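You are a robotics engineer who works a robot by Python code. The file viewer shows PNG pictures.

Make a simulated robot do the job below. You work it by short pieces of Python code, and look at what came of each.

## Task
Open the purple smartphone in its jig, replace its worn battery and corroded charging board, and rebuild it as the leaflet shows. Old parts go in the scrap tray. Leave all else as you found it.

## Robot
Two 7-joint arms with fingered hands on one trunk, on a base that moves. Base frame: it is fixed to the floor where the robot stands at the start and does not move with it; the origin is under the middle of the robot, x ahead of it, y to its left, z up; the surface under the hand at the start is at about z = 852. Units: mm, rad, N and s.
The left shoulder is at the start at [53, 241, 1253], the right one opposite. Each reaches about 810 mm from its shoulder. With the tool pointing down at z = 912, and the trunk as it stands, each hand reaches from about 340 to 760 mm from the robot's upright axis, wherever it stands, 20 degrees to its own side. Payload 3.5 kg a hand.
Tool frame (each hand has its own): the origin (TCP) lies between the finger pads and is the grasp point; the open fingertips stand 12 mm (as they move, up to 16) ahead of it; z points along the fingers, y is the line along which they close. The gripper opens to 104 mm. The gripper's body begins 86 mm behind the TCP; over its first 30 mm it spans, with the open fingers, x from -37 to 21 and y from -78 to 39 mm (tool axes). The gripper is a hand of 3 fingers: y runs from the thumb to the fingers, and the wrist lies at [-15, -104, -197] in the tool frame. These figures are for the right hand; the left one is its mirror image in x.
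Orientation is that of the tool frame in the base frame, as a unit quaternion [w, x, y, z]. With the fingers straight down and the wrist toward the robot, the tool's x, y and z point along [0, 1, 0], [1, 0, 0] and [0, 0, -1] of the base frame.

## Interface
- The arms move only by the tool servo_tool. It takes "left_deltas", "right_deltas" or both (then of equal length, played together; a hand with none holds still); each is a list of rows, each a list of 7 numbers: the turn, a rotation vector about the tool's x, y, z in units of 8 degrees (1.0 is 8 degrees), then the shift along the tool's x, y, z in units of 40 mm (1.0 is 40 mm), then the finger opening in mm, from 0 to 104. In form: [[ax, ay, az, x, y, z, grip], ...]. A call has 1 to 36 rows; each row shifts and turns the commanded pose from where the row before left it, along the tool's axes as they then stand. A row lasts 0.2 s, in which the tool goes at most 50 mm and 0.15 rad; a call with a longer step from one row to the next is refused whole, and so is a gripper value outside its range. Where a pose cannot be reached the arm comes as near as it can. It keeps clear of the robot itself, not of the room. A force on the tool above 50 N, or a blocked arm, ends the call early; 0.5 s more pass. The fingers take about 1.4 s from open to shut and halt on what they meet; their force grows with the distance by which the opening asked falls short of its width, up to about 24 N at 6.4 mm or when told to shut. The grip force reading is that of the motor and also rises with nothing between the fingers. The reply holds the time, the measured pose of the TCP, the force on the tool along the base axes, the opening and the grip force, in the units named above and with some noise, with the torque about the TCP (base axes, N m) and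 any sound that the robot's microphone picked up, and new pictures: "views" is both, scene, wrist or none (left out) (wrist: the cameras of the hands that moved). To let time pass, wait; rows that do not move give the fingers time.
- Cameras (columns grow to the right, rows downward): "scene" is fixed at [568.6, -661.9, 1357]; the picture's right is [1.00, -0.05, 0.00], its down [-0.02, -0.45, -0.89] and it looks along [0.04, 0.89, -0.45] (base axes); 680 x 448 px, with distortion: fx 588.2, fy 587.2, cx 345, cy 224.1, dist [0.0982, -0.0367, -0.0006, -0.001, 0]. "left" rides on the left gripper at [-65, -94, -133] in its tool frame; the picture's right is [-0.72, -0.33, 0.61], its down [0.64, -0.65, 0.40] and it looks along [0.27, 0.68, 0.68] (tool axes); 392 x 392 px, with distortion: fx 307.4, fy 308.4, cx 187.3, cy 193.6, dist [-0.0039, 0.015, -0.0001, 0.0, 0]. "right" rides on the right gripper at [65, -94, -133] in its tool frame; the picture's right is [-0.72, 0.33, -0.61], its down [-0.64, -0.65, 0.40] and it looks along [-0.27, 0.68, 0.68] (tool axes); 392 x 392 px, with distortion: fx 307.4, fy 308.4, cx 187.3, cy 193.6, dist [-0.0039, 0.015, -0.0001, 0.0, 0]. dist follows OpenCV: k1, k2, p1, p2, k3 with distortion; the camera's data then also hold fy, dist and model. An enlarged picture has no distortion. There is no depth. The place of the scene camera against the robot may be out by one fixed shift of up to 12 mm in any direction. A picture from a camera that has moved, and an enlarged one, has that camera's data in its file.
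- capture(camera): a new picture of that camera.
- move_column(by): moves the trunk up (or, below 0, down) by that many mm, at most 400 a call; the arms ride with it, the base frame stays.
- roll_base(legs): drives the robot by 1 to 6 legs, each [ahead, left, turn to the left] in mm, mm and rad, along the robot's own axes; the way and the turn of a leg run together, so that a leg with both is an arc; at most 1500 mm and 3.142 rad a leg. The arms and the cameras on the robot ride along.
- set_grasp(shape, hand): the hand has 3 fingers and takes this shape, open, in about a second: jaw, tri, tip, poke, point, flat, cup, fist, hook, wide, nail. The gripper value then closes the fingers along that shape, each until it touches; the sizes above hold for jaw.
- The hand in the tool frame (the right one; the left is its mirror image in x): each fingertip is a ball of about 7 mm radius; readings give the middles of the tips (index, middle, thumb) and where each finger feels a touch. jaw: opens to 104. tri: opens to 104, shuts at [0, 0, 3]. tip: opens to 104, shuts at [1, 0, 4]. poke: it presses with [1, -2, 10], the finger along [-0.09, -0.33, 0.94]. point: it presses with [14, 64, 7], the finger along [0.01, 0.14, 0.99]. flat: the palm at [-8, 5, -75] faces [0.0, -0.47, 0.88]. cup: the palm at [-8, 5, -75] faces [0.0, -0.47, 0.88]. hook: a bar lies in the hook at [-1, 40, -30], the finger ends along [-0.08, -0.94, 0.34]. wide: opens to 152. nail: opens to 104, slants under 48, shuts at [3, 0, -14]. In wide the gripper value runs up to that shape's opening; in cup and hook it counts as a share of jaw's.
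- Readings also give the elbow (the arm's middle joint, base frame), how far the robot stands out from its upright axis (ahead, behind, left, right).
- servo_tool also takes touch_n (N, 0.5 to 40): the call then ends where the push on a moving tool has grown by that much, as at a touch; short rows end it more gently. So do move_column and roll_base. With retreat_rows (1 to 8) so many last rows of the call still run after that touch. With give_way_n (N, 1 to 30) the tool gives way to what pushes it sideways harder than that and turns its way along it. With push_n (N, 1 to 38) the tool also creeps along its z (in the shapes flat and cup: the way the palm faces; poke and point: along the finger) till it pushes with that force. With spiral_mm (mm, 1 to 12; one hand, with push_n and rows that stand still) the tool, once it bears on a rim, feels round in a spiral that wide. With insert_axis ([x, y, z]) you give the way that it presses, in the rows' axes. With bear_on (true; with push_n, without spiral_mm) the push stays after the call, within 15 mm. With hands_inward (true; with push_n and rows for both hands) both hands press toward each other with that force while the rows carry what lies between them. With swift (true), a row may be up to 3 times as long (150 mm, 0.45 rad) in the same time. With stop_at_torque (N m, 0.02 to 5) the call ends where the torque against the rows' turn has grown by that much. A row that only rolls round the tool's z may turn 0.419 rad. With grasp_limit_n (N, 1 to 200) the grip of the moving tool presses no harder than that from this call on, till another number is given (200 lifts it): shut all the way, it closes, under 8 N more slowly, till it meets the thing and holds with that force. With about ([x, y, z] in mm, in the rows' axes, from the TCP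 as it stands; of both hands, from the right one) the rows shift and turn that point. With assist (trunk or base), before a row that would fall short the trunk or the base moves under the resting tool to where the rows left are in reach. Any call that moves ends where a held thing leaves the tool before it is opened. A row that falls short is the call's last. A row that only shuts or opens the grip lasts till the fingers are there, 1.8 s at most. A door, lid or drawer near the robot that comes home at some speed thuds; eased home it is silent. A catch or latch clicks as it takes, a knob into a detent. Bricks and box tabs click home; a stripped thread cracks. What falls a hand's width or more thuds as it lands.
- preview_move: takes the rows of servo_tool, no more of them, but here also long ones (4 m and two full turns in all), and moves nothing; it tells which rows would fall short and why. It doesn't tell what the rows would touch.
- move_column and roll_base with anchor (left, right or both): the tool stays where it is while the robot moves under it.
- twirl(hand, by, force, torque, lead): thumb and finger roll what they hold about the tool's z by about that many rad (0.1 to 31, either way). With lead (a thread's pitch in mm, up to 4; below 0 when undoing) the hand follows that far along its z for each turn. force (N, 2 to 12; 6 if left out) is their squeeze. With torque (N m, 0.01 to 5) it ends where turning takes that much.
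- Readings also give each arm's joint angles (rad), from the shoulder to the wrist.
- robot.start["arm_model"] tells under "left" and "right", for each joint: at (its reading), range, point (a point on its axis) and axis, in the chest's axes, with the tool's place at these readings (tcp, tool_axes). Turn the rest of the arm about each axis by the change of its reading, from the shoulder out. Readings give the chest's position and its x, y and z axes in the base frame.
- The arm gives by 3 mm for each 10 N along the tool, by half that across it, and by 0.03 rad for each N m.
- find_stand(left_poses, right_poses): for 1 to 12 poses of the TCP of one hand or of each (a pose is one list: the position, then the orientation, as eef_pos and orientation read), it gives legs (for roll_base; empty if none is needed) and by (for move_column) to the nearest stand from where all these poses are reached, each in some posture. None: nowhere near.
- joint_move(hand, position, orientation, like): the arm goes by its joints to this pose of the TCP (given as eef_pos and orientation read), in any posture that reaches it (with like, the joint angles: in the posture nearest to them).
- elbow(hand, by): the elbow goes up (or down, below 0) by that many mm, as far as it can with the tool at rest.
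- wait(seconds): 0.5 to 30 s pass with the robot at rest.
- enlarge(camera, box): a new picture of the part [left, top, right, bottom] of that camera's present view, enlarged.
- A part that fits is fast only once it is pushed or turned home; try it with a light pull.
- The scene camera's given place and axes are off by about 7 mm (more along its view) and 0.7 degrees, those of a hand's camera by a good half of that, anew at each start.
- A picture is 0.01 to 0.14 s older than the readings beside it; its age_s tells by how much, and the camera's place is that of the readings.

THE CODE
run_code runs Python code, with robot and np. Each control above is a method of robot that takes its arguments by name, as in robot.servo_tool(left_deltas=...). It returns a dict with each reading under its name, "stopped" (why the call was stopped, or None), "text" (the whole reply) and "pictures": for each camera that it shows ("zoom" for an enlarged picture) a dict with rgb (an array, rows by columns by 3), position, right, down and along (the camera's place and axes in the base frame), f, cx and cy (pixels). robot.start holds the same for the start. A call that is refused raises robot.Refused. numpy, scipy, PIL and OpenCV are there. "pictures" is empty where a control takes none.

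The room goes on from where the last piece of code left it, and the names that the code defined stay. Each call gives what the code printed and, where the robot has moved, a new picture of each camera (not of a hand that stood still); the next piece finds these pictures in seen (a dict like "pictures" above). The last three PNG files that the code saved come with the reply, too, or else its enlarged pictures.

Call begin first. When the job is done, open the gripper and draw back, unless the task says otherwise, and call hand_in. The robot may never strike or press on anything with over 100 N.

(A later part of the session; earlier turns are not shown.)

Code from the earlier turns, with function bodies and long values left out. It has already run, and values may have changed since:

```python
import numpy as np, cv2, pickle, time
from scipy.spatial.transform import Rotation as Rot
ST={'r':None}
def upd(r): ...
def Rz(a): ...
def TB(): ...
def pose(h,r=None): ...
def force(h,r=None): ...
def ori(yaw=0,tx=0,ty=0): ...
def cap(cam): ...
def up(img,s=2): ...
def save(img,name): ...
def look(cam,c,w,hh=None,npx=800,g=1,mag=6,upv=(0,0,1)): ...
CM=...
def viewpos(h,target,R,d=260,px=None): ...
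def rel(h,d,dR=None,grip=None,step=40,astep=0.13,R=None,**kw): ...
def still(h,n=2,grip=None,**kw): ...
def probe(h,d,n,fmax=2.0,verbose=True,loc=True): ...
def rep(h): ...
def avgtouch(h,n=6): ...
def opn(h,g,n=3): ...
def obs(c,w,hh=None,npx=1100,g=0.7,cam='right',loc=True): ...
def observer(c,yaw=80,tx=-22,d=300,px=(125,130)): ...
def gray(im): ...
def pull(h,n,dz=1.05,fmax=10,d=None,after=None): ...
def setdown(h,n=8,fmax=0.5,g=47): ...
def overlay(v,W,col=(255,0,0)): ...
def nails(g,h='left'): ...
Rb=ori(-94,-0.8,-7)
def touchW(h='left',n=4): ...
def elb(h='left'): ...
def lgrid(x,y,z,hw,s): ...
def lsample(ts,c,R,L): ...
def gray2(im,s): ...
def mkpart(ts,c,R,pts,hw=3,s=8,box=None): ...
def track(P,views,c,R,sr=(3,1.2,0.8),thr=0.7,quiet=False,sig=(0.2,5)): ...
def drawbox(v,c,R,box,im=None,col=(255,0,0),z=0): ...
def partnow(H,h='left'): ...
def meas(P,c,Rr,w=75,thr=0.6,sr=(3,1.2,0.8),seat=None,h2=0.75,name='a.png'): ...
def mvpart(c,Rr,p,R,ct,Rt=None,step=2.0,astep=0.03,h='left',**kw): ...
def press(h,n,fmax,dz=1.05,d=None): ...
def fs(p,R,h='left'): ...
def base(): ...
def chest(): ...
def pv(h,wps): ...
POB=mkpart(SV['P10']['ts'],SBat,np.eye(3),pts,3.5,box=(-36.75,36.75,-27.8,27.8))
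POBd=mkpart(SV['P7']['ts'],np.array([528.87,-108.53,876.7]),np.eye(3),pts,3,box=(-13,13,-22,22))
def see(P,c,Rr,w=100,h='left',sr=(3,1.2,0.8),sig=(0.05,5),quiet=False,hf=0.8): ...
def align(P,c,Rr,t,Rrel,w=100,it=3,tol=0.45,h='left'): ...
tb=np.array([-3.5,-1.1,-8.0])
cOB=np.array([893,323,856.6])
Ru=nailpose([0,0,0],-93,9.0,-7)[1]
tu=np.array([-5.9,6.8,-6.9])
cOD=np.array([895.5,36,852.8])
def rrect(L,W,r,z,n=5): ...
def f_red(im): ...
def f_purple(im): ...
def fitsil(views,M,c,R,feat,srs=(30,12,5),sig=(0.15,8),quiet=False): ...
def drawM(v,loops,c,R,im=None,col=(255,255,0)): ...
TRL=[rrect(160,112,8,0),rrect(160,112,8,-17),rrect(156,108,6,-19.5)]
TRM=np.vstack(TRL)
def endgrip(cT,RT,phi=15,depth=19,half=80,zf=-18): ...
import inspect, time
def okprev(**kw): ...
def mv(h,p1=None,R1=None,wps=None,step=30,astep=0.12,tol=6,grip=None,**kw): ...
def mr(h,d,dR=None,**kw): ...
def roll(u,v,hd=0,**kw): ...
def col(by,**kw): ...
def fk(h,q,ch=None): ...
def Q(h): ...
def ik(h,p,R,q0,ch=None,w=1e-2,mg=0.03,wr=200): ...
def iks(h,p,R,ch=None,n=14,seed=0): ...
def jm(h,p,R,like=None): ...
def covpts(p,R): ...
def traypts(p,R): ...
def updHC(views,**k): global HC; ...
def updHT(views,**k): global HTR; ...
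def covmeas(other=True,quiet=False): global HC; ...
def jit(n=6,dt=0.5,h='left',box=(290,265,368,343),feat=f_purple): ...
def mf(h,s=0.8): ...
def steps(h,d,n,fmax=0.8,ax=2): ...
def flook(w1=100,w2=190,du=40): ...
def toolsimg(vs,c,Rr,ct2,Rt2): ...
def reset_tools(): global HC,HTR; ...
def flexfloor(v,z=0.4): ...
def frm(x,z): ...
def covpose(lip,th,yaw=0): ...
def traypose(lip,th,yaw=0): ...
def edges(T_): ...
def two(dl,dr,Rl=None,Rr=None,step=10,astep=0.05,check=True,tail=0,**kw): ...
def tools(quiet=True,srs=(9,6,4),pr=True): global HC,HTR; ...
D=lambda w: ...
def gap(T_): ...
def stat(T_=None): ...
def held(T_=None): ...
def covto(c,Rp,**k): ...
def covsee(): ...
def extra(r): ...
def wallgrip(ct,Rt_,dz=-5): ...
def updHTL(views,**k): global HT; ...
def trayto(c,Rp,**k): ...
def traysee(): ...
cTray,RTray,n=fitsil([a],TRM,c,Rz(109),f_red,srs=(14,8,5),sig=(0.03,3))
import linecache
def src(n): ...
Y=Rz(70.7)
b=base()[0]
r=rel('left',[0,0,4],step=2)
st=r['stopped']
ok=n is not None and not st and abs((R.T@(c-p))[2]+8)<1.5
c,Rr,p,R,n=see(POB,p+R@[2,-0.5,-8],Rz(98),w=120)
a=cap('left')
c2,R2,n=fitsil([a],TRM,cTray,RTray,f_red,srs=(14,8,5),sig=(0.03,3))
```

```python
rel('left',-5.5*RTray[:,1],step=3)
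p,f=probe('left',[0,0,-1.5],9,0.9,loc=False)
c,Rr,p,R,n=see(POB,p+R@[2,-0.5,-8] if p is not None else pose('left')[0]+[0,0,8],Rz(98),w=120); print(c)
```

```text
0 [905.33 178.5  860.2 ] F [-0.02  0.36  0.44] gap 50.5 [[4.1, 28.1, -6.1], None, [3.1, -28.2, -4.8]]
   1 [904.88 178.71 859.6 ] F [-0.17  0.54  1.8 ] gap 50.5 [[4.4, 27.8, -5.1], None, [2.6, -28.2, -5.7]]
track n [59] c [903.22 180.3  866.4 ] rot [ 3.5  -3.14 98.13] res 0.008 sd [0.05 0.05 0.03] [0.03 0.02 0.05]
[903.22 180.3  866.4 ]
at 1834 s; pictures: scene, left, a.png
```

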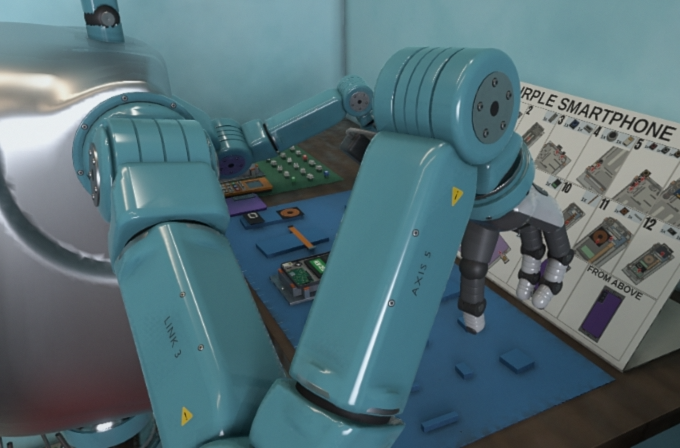

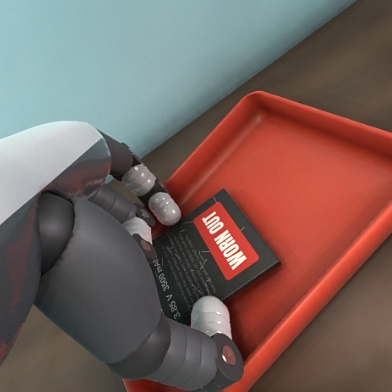

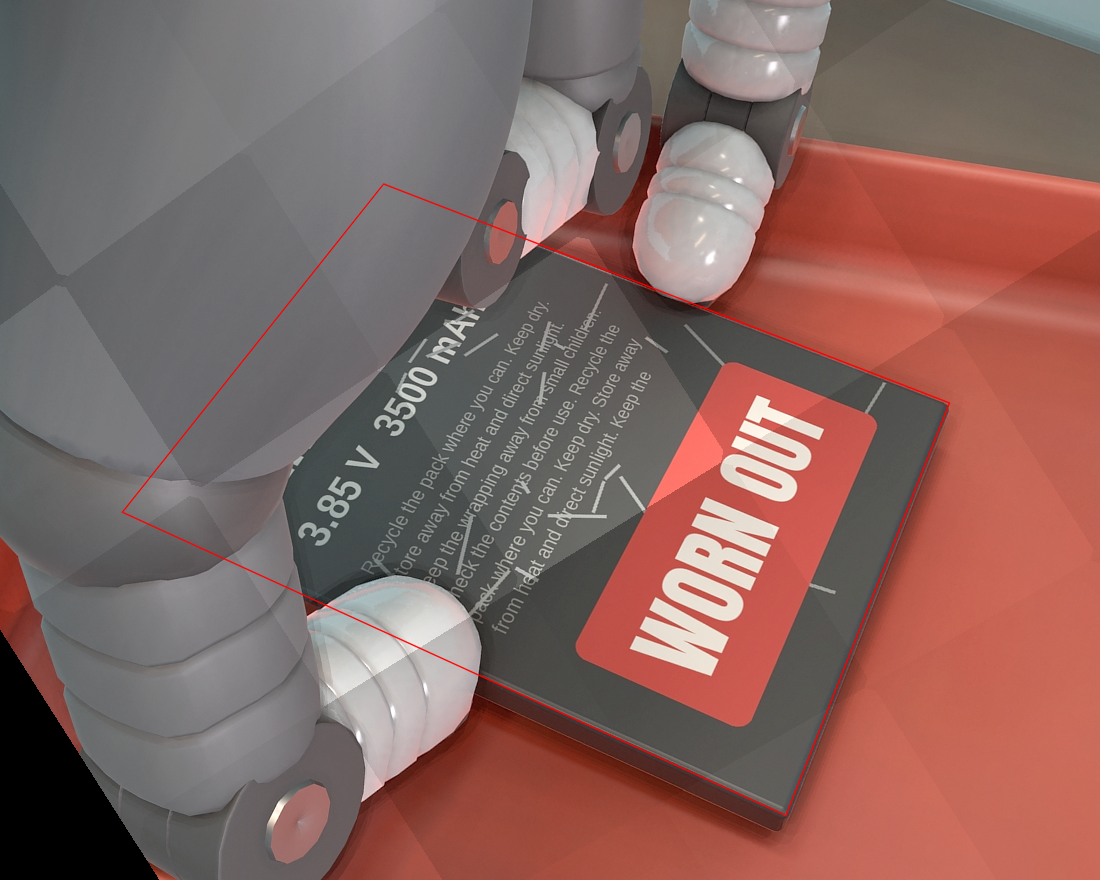

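```python
rel('left',[0,0,5],step=2.5); tgt=cTray+RTray@[18,0,0]; mr('left',[tgt[0]-c[0],tgt[1]-c[1],0],Rz(-30),step=4,astep=0.03); elb()
rel('left',[0,0,-5],step=2,touch_n=2)
p,f=probe('left',[0,0,-1.5],9,0.9,loc=False); p,R=pose('left')
c,Rr,p,R,n=see(POB,p+R@[2,-0.5,-8],Rz(68),w=120); print(c)
```

```text
elbow [553.04 278.78 992.  ] [1.072, 0.382, -0.38, 1.11, 0.852, -1.279, -0.251]
   0 [906.32 173.89 857.3 ] F [ 0.21  0.12 -0.22] gap 50.5 [[4.1, 28.3, -6.1], None, [2.5, -28.0, -5.1]]
   1 [907.   173.46 856.6 ] F [ 0.38 -0.09 -0.36] gap 50.5 [[4.1, 27.4, -6.4], None, [2.9, -28.1, -5.1]]
   2 [906.28 173.57 853.3 ] F [0.38 0.29 0.23] gap 50.5 [[3.8, 27.6, -5.3], None, [2.9, -28.6, -4.7]]
   3 [906.59 173.76 852.9 ] F [ 0.27  0.37 -0.03] gap 50.5 [[4.1, 27.8, -6.4], None, [3.6, -27.6, -5.2]]
   4 [906.71 173.05 852.2 ] F [0.25 0.13 1.12] gap 50.4 [[3.0, 27.4, -5.7], None, [2.2, -28.1, -5.1]]
track n [60] c [905.42 174.7  860.16] rot [ 0.07 -0.11 68.44] res 0.008 sd [0.05 0.05 0.02] [0.04 0.01 0.05]
[905.42 174.7  860.16]
at 1846 s; pictures: scene, left, a.png
```

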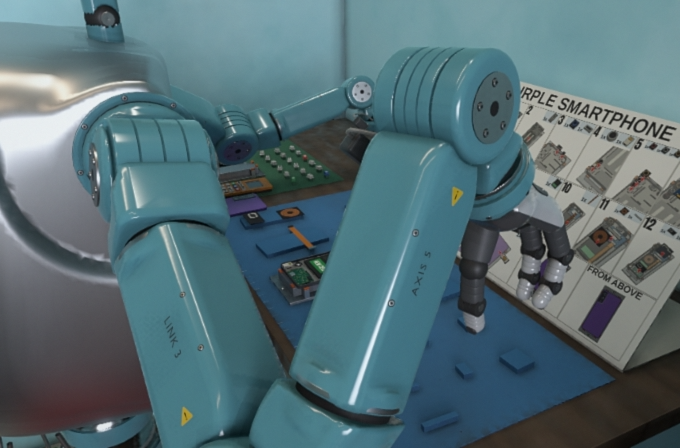

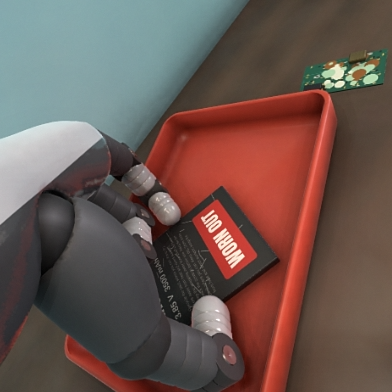

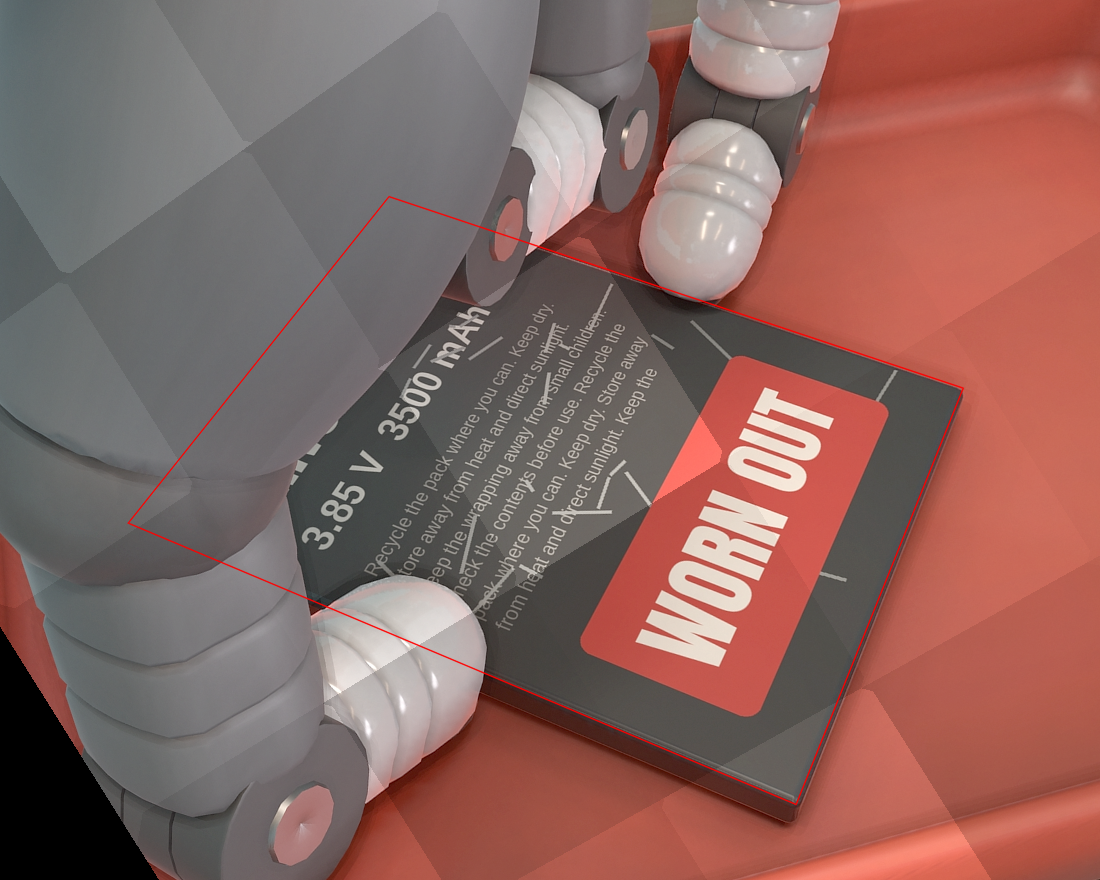

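```python
r=opn('left',54); rel('left',[0,0,8],step=2); mr('left',[0,0,45],step=10); rep('left')
opn('left',44); opn('left',9.5); Y=Rz(110)
mv('left',cOD+Y@tu+[0,0,55],Y@Ru,step=20,astep=0.1); elb()
if ST['r']['left_elbow'][2]<1020: upd(robot.elbow(hand='left',by=60)); elb()
mv('left',cOD+Y@tu+[0,0,14],Y@Ru,step=8,touch_n=3)
c,Rr,p,R,n=see(POBd,cOD,Y,w=70,sr=(6,2,0.8))
if n is not None: c,Rr,e=align(POBd,c,Rr,tu+[0,0,5],Ru,w=70); elb(); rep('left')
```

```text
left p [907.1 173.2 903.3] F [-0.42 -0.69 -0.4 ] gap 54.0 gf 0.1 None
   elbow [574.2  185.12 994.3 ] [1.134, 0.075, -0.632, 1.311, 0.209, -1.6, 0.894]
   elbow [ 598.62  235.43 1055.2 ] [1.382, 0.283, -1.126, 1.309, 0.63, -1.452, 1.208]
track n [5] c [889.58  31.39 865.06] rot [-26.69 -10.63 101.87] res 0.018 sd [0.61 0.58 0.28] [0.3  0.29 0.55]
 align [5] e [-5.33 -3.99  4.73] er [-0.28 -0.06 -9.55]
 align [7] e [  8.55   8.25 -17.24] er [0.24 0.28 8.38]
 align [9] e [-0.62 -0.53  3.32] er [ 0.16 -0.27  1.07]
 align [7] e [-0.69 -0.14 -0.99] er [-0.03  0.53  0.1 ]
   elbow [ 589.3  233.5 1028.6] [1.309, 0.276, -1.168, 1.251, 0.565, -1.34, 1.234]
   left p [894.3   29.94 851.6 ] F [-1.07  1.03  0.5 ] gap 8.5 gf 0.0 None
at 1862 s; pictures: scene, left, a.png
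```

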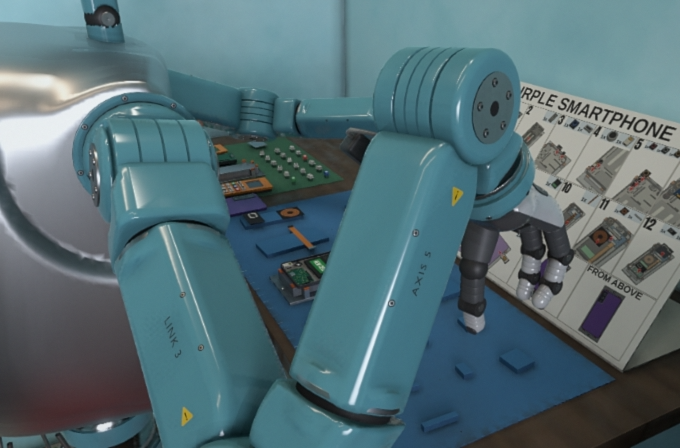

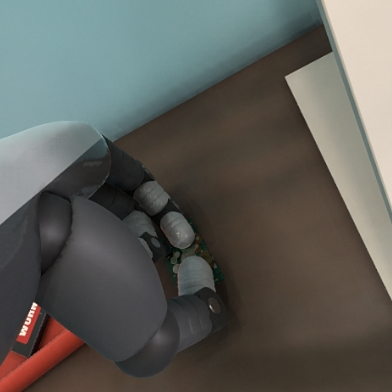

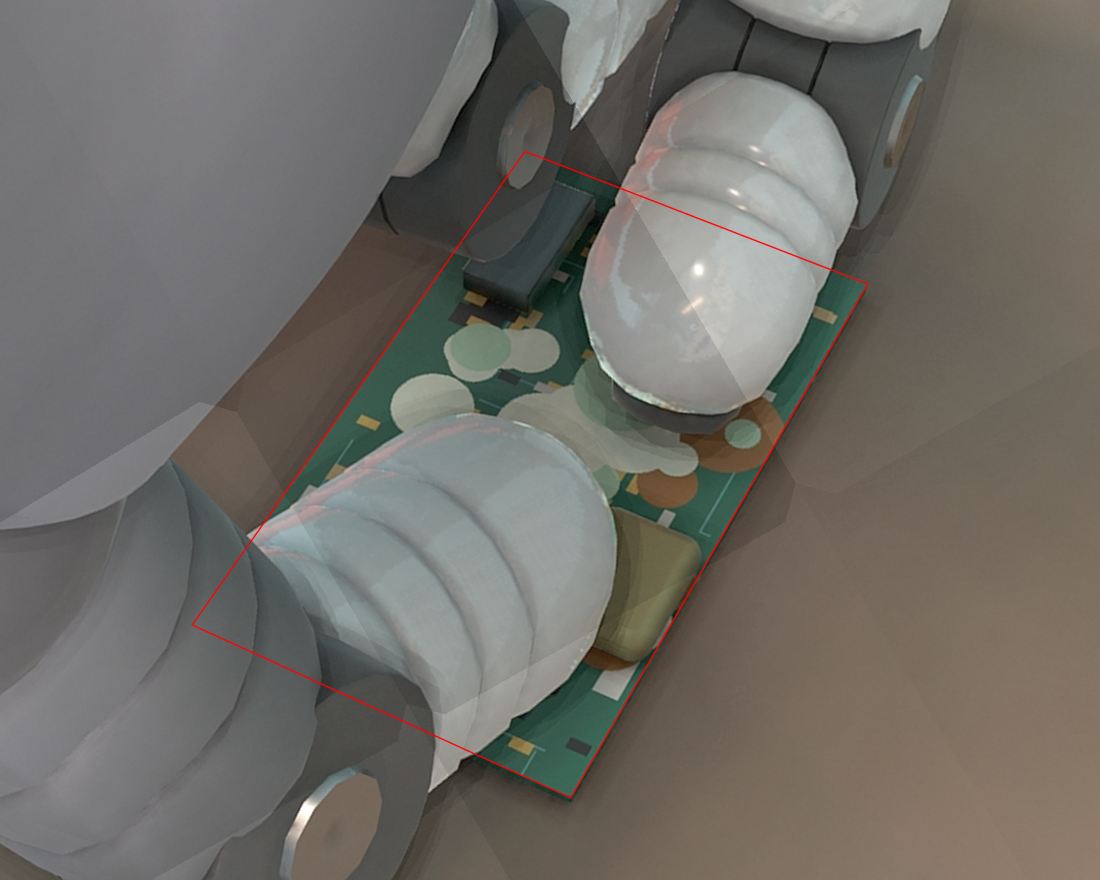

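```python
c,Rr,e=align(POBd,c,Rr,tu+[0,0,5],Ru,w=70,it=1); print(c,np.degrees(Rot.from_matrix(Rr).as_rotvec()))
p,f=probe('left',[0,0,-1.08],7,0.8,loc=False)
rel('left',[0,0,1.05]); r=still('left',5,grip=0,grasp_limit_n=5); avgtouch('left',2)
pull('left',2,dz=1.5,fmax=3); r=rel('left',[0,0,3],step=1.5); ok=not r['stopped']; avgtouch('left',2)
c,Rr,p,R,n=see(POBd,c+[0,0,5],Rr,w=70,sig=(0.1,3)); print(R.T@(c-p))
```

```text
align [7] e [-0.67 -0.13 -1.03] er [-0.03  0.53  0.15]
 align [7] e [-0.12 -0.4   0.48] er [-0.26  0.01  1.08]
[897.02  38.72 850.9 ] [  8.37   9.52 110.88]
   0 [894.34  30.03 848.8 ] F [-0.15  0.16 -0.08] gap 8.5 None
   1 [893.24  30.52 848.9 ] F [0.02 0.04 0.17] gap 8.5 None
   2 [893.35  31.24 846.1 ] F [ 0.26  0.16 -0.19] gap 8.5 None
   3 [894.97  29.96 844.8 ] F [-0.18 -0.02 -0.23] gap 8.5 None
   4 [893.8   30.05 844.1 ] F [-0.16  0.17  0.32] gap 11.1 None
   5 [893.37  30.8  843.  ] F [0.3  0.59 2.1 ] gap 10.3 [[-3.8, 13.6, -6.9], None, None]
   idx [-1.6   1.75 -8.2 ] mid None th [-2.1 -7.  -8.3] F [ 0.01 -0.04  0.08] gap,gf [4.7 5.4] tips [ -3.9   6.9 -13.6  -2.4 -12.  -14.8]
   left p [894.24  32.49 845.4 ] F [-0.04 -0.02 -0.16] gap 4.7 gf 5.4 [[-2.4, 1.9, -7.7], None, [-1.7, -6.7, -8.2]]
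   left p [893.86  30.9  846.  ] F [0.08 0.23 0.09] gap 4.7 gf 4.9 [[-1.8, 1.8, -8.0], None, [-2.3, -6.6, -7.8]]
   idx [-2.5   2.15 -8.4 ] mid None th [-1.75 -7.15 -7.55] F [ 0.2  -0.08 -0.09] gap,gf [4.7  4.95] tips [ -3.9   6.9 -13.6  -2.4 -12.  -14.8]
track n [8] c [895.9   37.61 857.55] rot [  0.79   1.08 108.49] res 0.012 sd [0.78 0.68 0.34] [0.35 0.48 0.8 ]
[ 4.34  4.69 -9.33]
at 1877 s; pictures: scene, left, a.png
```

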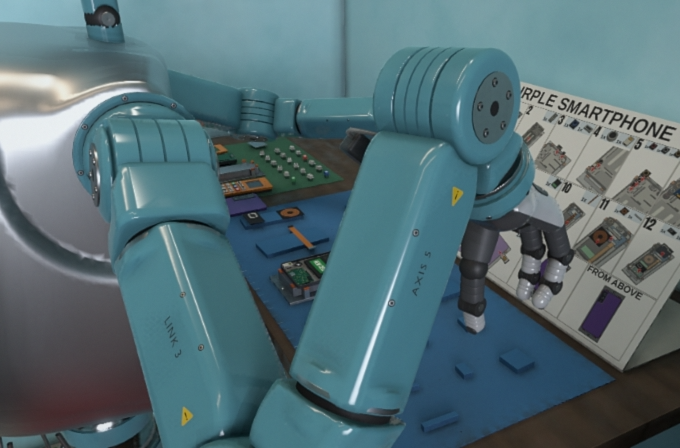

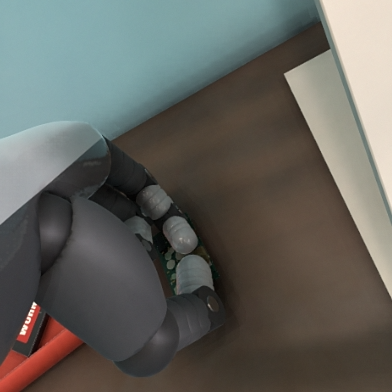

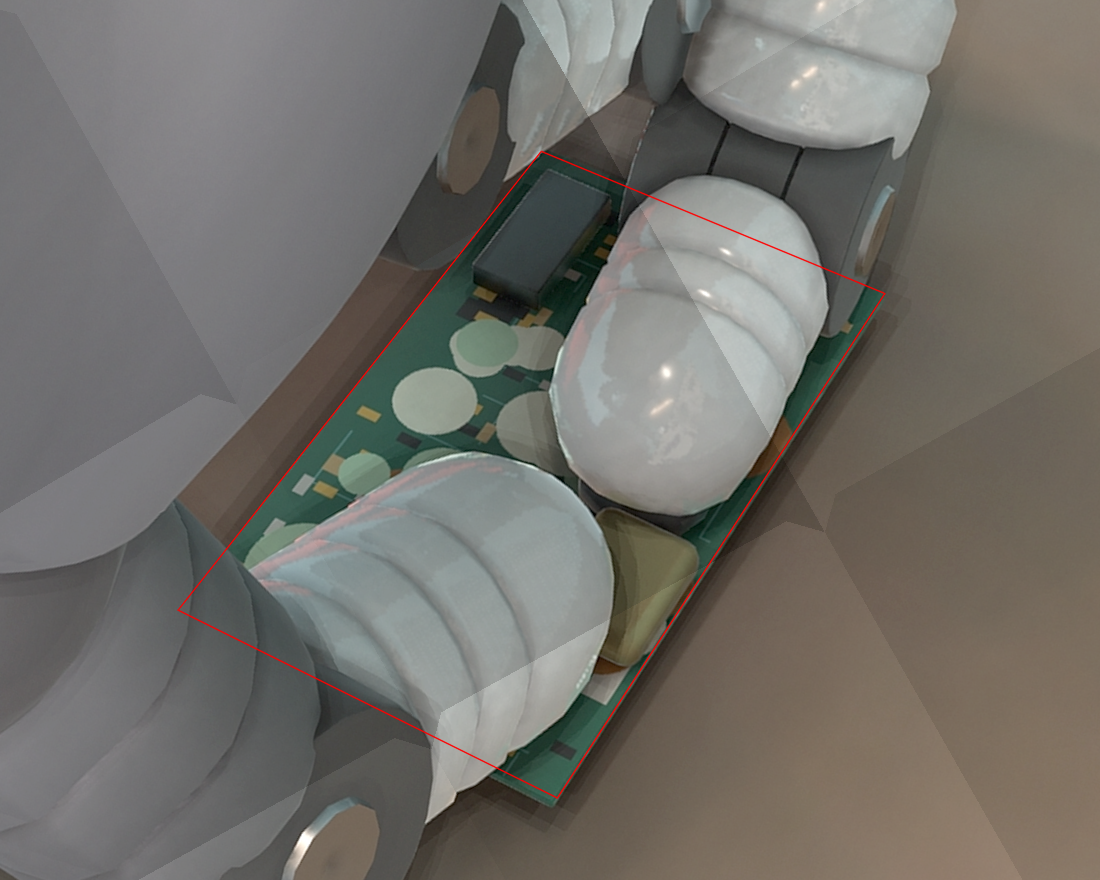

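```python
tgt=cTray+RTray@[-53,0,0]
mr('left',[0,0,20],step=3); mr('left',[tgt[0]-c[0],tgt[1]-c[1],0],step=5); rep('left'); elb()
r=rel('left',[0,0,-17],step=3,touch_n=2)
p,f=probe('left',[0,0,-1.3],9,0.8,loc=False)
r=opn('left',11); rel('left',[0,0,8],step=2); mr('left',[0,0,50],step=10); mr('left',[-70,60,30],step=20); rep('left'); elb()
save(up(cap('left')['rgb'],2),'b.png')
```

```text
left p [926.14 102.24 871.5 ] F [-0.56  0.47  0.  ] gap 4.7 gf 5.5 [[-2.1, 1.5, -7.8], None, [-2.2, -6.9, -8.3]]
   elbow [ 588.34  262.91 1054.5 ] [1.36, 0.368, -1.121, 1.147, 0.672, -1.262, 1.052]
   0 [926.77 100.96 853.1 ] F [-0.16  0.35  0.38] gap 4.7 [[-1.5, 2.1, -8.7], None, [-1.9, -6.7, -7.8]]
   1 [926.68 101.01 851.7 ] F [-0.16  0.32  0.26] gap 4.7 [[-1.9, 2.1, -8.0], None, [-1.9, -7.2, -8.4]]
   2 [925.89 100.71 850.  ] F [-0.25  0.22 -0.06] gap 4.7 [[-2.1, 2.5, -7.9], None, [-2.1, -6.7, -8.1]]
   3 [926.26 101.53 847.7 ] F [-0.01  0.22  0.17] gap 4.7 [[-1.8, 1.9, -7.6], None, [-1.8, -7.5, -7.5]]
   4 [926.7  101.77 847.5 ] F [0.63 0.78 3.31] gap 4.8 [[-1.5, 1.7, -7.1], None, [-2.2, -7.0, -7.9]]
   left p [855.72 160.56 934.6 ] F [ 0.34  0.51 -0.4 ] gap 11.5 gf 0.1 None
   elbow [ 553.49  348.16 1064.5 ] [1.339, 0.682, -1.023, 1.637, 0.784, -1.491, 1.11]
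at 1896 s; pictures: scene, left, b.png
```

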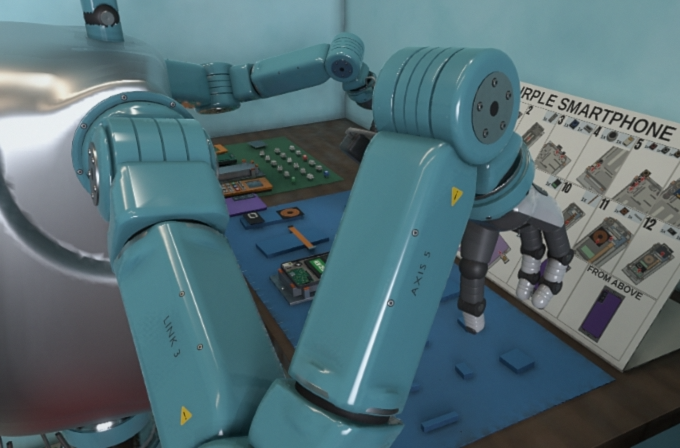

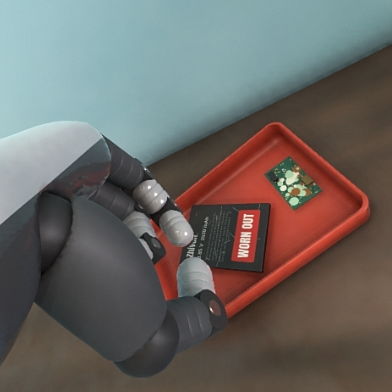

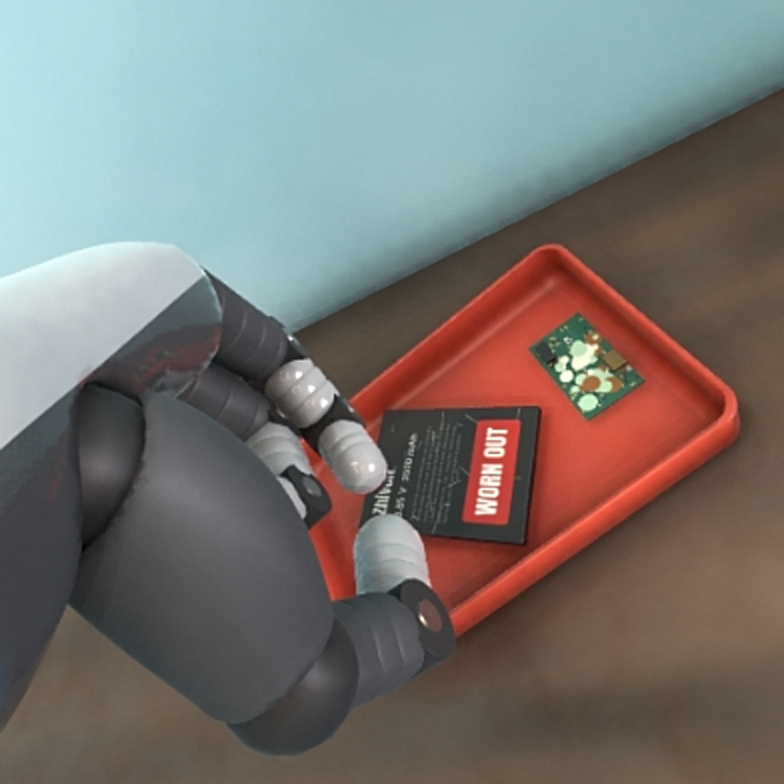

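```python
mr('left',[-40,0,60],step=20); col(45); roll(170,-110,0); elb('left')
hits=[n for n in range(1,200) if ('PF' in src(n) or 'SF' in src(n) or 'flex' in src(n).lower())]; print(hits)
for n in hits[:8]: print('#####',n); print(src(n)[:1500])
save(up(cap('scene')['rgb']),'a.png')
```

```text
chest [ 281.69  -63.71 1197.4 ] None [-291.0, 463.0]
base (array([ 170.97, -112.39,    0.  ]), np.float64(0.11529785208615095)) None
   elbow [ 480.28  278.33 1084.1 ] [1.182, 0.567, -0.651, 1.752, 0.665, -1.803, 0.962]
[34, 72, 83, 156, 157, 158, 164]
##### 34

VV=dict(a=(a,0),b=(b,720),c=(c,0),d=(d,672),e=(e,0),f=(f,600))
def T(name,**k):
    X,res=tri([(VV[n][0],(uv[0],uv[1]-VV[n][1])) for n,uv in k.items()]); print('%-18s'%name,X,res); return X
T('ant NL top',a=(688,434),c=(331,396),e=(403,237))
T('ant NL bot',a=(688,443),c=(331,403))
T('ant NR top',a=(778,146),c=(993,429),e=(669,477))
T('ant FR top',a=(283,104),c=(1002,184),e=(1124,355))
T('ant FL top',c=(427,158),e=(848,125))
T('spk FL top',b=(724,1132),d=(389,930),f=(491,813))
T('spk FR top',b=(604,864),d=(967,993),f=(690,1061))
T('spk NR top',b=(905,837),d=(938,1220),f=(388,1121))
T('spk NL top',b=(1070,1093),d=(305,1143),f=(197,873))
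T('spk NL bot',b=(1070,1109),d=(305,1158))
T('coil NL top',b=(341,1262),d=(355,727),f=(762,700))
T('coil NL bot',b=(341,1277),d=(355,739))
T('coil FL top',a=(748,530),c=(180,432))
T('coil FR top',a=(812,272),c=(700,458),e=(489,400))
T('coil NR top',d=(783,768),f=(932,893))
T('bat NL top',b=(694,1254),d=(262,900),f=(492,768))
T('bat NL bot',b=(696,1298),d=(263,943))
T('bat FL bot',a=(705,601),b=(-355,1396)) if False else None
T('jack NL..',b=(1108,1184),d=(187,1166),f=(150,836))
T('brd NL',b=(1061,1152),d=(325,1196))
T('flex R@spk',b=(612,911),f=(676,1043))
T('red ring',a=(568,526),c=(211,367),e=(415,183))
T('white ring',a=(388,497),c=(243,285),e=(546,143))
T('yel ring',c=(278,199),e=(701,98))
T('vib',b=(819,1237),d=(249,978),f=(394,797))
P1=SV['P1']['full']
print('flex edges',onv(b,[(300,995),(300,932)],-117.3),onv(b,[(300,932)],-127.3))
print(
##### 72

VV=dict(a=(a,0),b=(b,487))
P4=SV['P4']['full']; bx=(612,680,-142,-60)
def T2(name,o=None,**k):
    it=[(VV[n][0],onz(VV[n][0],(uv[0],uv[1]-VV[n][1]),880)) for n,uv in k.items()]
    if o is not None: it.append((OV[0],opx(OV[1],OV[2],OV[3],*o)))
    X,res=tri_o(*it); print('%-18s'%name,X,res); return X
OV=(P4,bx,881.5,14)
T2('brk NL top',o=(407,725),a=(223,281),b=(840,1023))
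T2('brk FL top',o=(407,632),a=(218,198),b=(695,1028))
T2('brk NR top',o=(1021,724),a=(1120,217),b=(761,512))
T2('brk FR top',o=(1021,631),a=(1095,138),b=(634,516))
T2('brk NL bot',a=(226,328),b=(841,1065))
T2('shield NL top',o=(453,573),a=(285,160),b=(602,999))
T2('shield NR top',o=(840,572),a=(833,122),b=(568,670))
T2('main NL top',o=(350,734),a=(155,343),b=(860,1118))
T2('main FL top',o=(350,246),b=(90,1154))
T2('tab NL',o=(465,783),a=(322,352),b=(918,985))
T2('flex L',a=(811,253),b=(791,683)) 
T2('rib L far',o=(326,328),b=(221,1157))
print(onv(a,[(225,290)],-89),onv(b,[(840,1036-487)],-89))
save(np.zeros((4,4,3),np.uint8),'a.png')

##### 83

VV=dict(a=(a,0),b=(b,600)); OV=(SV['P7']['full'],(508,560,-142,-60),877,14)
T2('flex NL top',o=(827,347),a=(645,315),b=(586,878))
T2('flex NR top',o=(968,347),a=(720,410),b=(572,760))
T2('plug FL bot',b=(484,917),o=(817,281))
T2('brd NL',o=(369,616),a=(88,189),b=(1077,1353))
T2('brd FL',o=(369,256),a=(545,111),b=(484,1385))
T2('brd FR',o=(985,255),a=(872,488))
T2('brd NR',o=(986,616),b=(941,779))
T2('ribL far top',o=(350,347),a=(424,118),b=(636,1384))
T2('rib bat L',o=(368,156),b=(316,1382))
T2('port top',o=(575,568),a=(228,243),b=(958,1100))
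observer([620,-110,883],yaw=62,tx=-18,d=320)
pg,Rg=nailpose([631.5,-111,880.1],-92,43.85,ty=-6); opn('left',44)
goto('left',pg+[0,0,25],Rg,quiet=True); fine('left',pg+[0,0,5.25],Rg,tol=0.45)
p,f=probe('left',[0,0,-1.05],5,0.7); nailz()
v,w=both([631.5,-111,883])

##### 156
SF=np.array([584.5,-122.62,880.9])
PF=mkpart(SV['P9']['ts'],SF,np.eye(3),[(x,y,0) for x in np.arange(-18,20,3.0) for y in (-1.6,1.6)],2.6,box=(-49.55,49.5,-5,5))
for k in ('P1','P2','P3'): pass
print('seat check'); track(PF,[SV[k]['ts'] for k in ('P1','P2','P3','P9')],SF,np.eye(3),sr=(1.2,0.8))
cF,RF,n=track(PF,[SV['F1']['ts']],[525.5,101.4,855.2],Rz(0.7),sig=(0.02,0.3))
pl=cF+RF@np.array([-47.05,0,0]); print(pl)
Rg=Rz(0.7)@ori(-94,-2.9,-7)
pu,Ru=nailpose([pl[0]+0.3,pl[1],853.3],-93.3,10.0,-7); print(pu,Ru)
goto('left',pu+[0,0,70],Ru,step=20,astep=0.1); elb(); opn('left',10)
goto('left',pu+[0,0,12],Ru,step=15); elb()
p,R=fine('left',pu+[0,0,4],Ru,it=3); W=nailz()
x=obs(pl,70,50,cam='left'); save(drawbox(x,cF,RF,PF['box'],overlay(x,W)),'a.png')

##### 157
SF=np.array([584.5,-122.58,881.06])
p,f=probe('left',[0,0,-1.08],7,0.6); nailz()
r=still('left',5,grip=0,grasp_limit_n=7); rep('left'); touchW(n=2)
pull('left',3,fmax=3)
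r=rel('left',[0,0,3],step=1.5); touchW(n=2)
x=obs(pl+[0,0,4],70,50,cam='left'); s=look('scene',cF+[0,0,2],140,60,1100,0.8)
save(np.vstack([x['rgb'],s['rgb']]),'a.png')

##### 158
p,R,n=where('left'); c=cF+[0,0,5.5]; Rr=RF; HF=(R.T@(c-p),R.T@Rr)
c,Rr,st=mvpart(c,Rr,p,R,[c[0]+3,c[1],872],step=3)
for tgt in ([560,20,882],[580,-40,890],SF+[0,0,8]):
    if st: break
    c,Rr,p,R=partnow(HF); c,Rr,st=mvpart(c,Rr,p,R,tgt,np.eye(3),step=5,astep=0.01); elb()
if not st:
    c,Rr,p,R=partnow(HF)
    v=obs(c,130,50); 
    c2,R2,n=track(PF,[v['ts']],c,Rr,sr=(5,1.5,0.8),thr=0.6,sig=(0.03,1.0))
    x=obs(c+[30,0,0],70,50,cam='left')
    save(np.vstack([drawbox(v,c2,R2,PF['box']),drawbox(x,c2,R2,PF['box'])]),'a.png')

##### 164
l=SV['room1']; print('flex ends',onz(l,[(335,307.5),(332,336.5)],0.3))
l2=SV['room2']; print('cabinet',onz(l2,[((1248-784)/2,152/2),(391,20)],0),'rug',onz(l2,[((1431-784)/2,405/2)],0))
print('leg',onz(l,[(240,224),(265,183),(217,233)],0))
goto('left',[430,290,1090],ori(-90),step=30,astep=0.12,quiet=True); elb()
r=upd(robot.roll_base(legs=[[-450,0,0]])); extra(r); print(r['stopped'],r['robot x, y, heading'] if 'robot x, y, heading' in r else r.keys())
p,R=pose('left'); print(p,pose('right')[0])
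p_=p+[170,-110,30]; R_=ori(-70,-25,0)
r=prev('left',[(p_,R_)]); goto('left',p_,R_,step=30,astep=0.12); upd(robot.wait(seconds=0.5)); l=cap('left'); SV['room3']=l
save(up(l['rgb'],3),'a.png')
at 1900 s; pictures: scene, right, left, a.png
```

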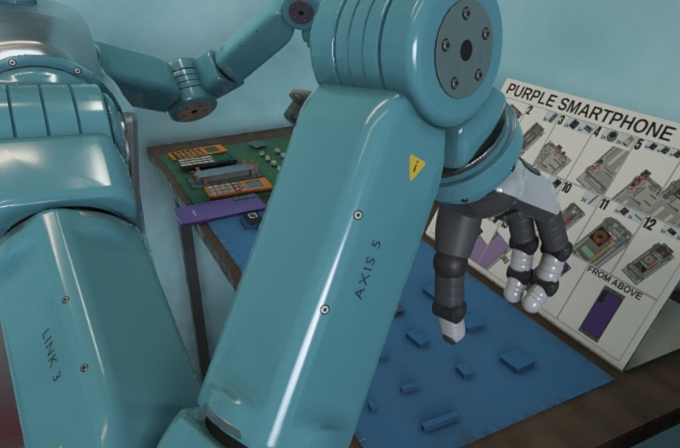

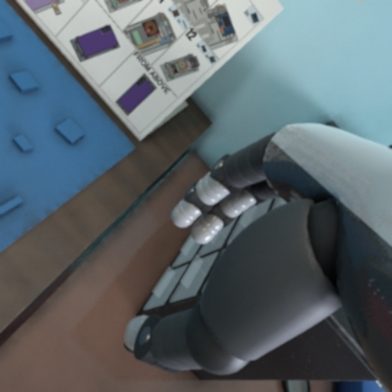

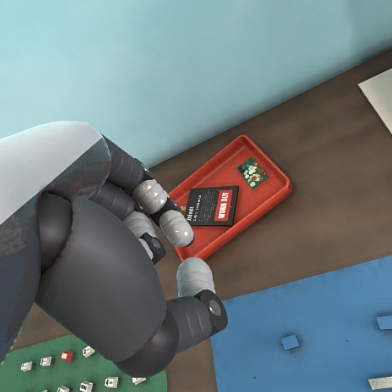

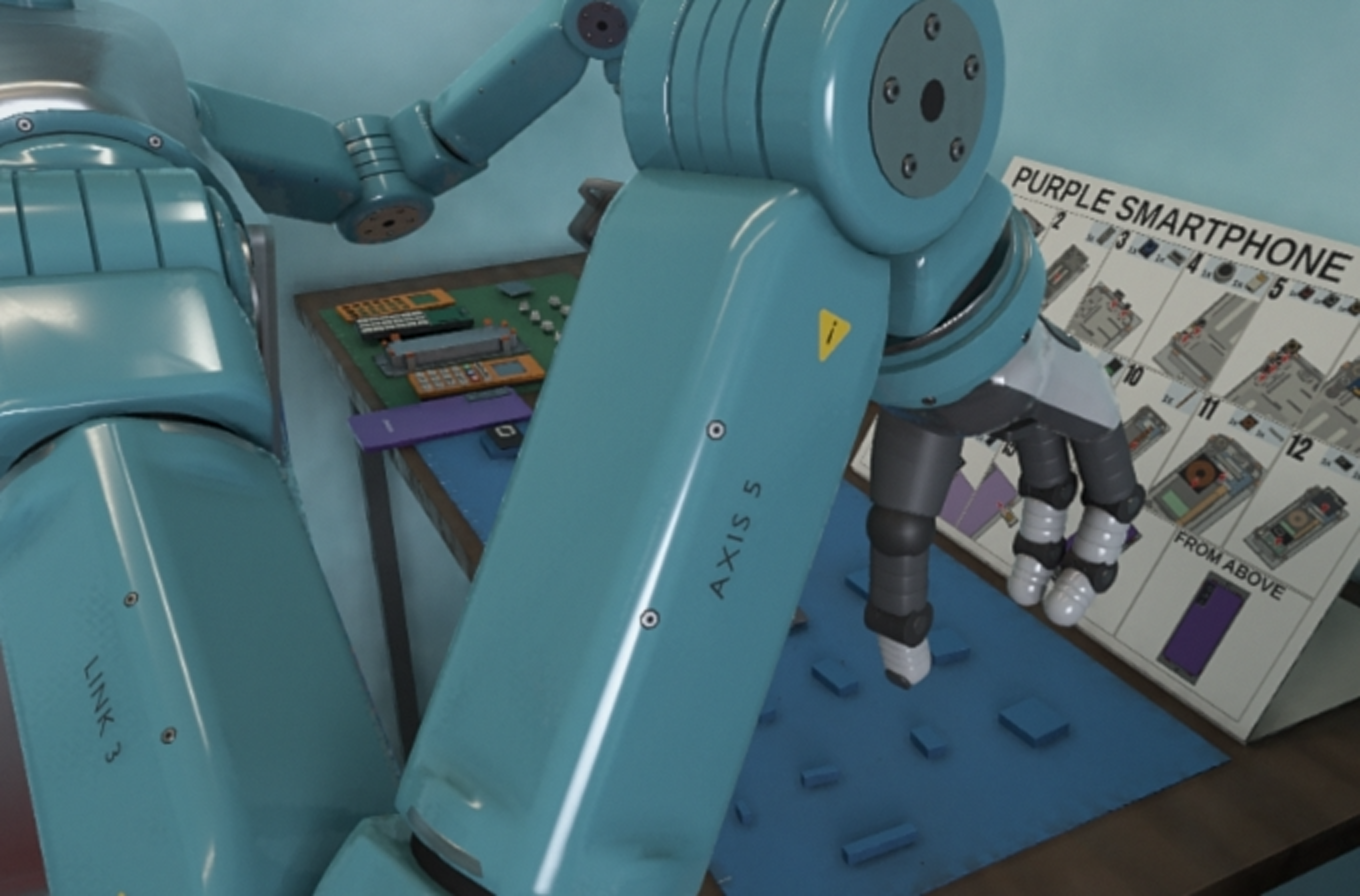

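```python
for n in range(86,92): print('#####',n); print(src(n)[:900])
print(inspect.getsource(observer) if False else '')
for nm in ('meas','mvpart','probe','pull','press','touchW','avgtouch'):
    f_=globals()[nm]; fn=f_.__code__.co_filename; ls=linecache.getlines(fn); i=f_.__code__.co_firstlineno-1; j=i+1
    while j<len(ls) and ls[j].startswith((' ','\t')): j+=1
    print(''.join(ls[i:j]))
FL=np.array([594,37,861.])
R=ori(80,-22); p=viewpos('right',FL,R,300,(125,130)); print(p)
mv('right',p,R,step=30); elb('right'); upd(robot.wait(seconds=0.5))
v=obs(FL,130,110); save(v['rgb'],'a.png')
```

```text
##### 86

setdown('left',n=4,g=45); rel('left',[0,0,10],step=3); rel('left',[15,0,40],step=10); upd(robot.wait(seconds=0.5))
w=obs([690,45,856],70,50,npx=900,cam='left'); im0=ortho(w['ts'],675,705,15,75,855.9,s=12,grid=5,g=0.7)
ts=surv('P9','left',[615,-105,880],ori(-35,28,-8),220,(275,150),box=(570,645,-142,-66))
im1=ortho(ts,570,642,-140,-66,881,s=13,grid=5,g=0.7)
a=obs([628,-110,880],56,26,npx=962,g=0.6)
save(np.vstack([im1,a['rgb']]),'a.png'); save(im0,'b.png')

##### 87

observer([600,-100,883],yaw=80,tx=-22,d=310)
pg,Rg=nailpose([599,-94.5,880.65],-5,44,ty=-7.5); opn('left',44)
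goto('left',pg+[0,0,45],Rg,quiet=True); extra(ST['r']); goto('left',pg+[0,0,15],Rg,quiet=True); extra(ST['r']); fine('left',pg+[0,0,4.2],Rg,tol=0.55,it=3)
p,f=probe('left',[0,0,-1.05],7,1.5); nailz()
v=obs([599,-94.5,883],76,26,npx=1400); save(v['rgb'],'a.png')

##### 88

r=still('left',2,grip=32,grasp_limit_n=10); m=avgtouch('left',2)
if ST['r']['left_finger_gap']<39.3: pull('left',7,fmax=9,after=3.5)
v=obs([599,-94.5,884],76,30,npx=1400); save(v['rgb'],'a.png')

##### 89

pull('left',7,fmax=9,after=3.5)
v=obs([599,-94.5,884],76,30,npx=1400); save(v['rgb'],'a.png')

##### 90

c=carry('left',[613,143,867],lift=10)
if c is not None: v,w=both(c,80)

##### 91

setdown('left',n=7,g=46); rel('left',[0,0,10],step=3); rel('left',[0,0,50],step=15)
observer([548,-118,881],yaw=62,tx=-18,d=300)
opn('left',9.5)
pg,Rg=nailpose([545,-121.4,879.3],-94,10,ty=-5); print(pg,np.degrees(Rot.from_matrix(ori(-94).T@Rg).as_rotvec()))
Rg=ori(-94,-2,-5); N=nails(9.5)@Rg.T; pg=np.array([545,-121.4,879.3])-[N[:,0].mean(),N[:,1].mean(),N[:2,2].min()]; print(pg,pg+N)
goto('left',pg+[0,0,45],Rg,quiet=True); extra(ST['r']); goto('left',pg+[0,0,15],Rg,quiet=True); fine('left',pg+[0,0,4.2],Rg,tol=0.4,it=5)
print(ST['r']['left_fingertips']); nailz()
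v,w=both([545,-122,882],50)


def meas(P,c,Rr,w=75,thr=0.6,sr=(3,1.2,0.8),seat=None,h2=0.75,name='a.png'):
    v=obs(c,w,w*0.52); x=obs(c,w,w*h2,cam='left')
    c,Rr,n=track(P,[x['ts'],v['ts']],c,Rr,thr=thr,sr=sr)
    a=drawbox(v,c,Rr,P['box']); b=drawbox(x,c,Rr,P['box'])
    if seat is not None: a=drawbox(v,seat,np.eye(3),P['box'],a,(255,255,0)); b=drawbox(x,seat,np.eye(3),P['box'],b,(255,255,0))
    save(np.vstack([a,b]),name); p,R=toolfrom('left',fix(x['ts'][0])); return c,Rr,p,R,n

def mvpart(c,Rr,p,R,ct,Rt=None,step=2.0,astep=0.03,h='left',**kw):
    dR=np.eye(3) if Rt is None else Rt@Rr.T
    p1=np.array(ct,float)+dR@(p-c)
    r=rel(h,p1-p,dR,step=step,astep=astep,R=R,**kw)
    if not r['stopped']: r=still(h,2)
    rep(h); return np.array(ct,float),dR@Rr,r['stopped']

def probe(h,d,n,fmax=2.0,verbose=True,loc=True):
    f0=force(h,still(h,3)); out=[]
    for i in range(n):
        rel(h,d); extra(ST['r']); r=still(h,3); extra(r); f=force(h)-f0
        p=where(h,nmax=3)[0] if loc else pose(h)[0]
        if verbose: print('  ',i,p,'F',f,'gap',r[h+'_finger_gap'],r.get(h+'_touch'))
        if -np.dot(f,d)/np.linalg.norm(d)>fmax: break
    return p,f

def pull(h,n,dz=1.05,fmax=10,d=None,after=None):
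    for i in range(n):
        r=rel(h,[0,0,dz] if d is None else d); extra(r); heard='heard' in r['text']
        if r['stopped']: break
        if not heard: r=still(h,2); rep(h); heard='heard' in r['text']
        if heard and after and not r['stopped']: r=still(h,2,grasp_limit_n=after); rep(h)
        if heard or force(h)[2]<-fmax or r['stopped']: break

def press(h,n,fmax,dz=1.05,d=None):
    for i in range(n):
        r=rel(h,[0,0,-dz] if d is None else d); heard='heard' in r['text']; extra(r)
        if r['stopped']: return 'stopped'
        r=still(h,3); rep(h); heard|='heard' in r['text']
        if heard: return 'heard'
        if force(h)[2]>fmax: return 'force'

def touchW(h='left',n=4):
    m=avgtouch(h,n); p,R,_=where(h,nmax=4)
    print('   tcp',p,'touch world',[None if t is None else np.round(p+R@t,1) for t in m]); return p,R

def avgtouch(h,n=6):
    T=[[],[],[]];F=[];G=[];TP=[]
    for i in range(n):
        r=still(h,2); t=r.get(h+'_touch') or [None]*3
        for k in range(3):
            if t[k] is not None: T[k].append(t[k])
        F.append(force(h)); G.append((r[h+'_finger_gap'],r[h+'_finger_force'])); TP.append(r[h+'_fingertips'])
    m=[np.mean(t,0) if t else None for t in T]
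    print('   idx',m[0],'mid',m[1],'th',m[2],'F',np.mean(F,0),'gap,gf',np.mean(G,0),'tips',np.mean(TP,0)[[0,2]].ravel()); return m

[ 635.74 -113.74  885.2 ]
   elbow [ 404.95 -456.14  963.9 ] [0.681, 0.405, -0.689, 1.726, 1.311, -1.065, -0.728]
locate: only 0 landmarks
at 1904 s; pictures: scene, right, a.png
```

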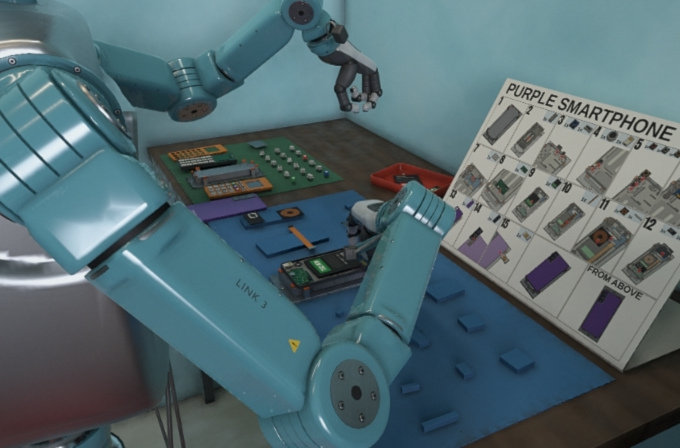

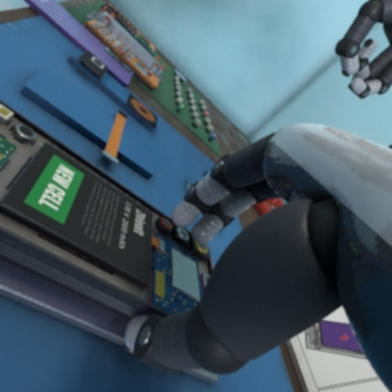

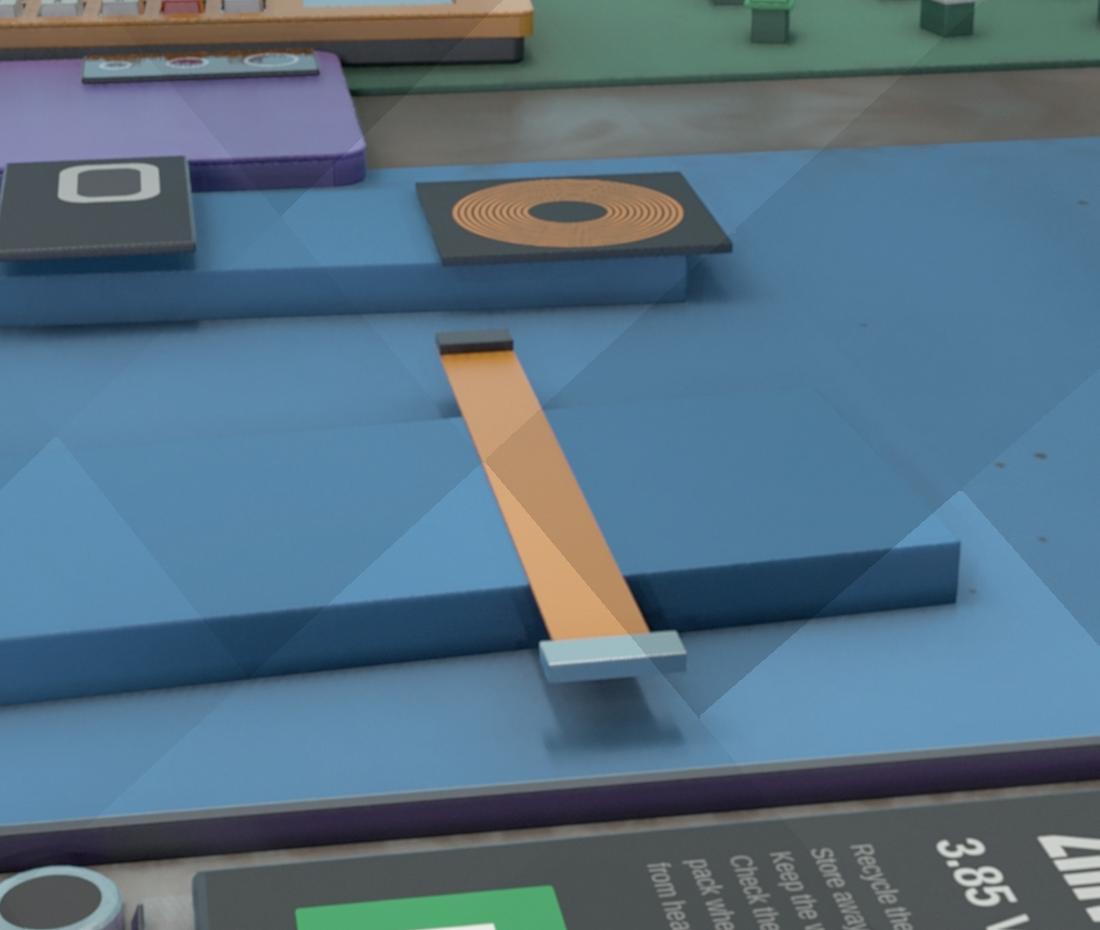

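```python
rep('right'); print(ST['r'].get('right_touch'),force('right')); p,R=pose('right'); print(p+np.array(ST['r']['right_fingertips'])@R.T)
mr('right',[0,-4,20],step=5); mr('right',[0,-10,50],step=15)
def obsgo(c,yaw=80,tx=-10,d=330,px=(125,130),zmin=925):
    R=ori(yaw,tx,0); p=viewpos('right',c,R,d,px); tips=p+np.array(ST['r']['right_fingertips'])@R.T
    if tips[:,2].min()<zmin-20: raise RuntimeError('observer too low %s'%tips.round())
    mv('right',p,R,step=30); upd(robot.wait(seconds=0.5)); print('observer tcp',p,'cam',p+R@CM['right'][0]); elb('right')
v=look('scene',[595,-100,875],220,120,1200); save(v['rgb'],'a.png')
```

```text
right p [ 636.62 -114.03  884.5 ] F [ 0.13 -0.42 -0.06] gap 56.2 gf 0.1 None
None [ 0.13 -0.42 -0.06]
[[ 636.64  -79.62  893.5 ]
 [ 653.58  -82.57  893.61]
 [ 631.14 -145.94  868.25]]
at 1907 s; pictures: scene, right, a.png
```

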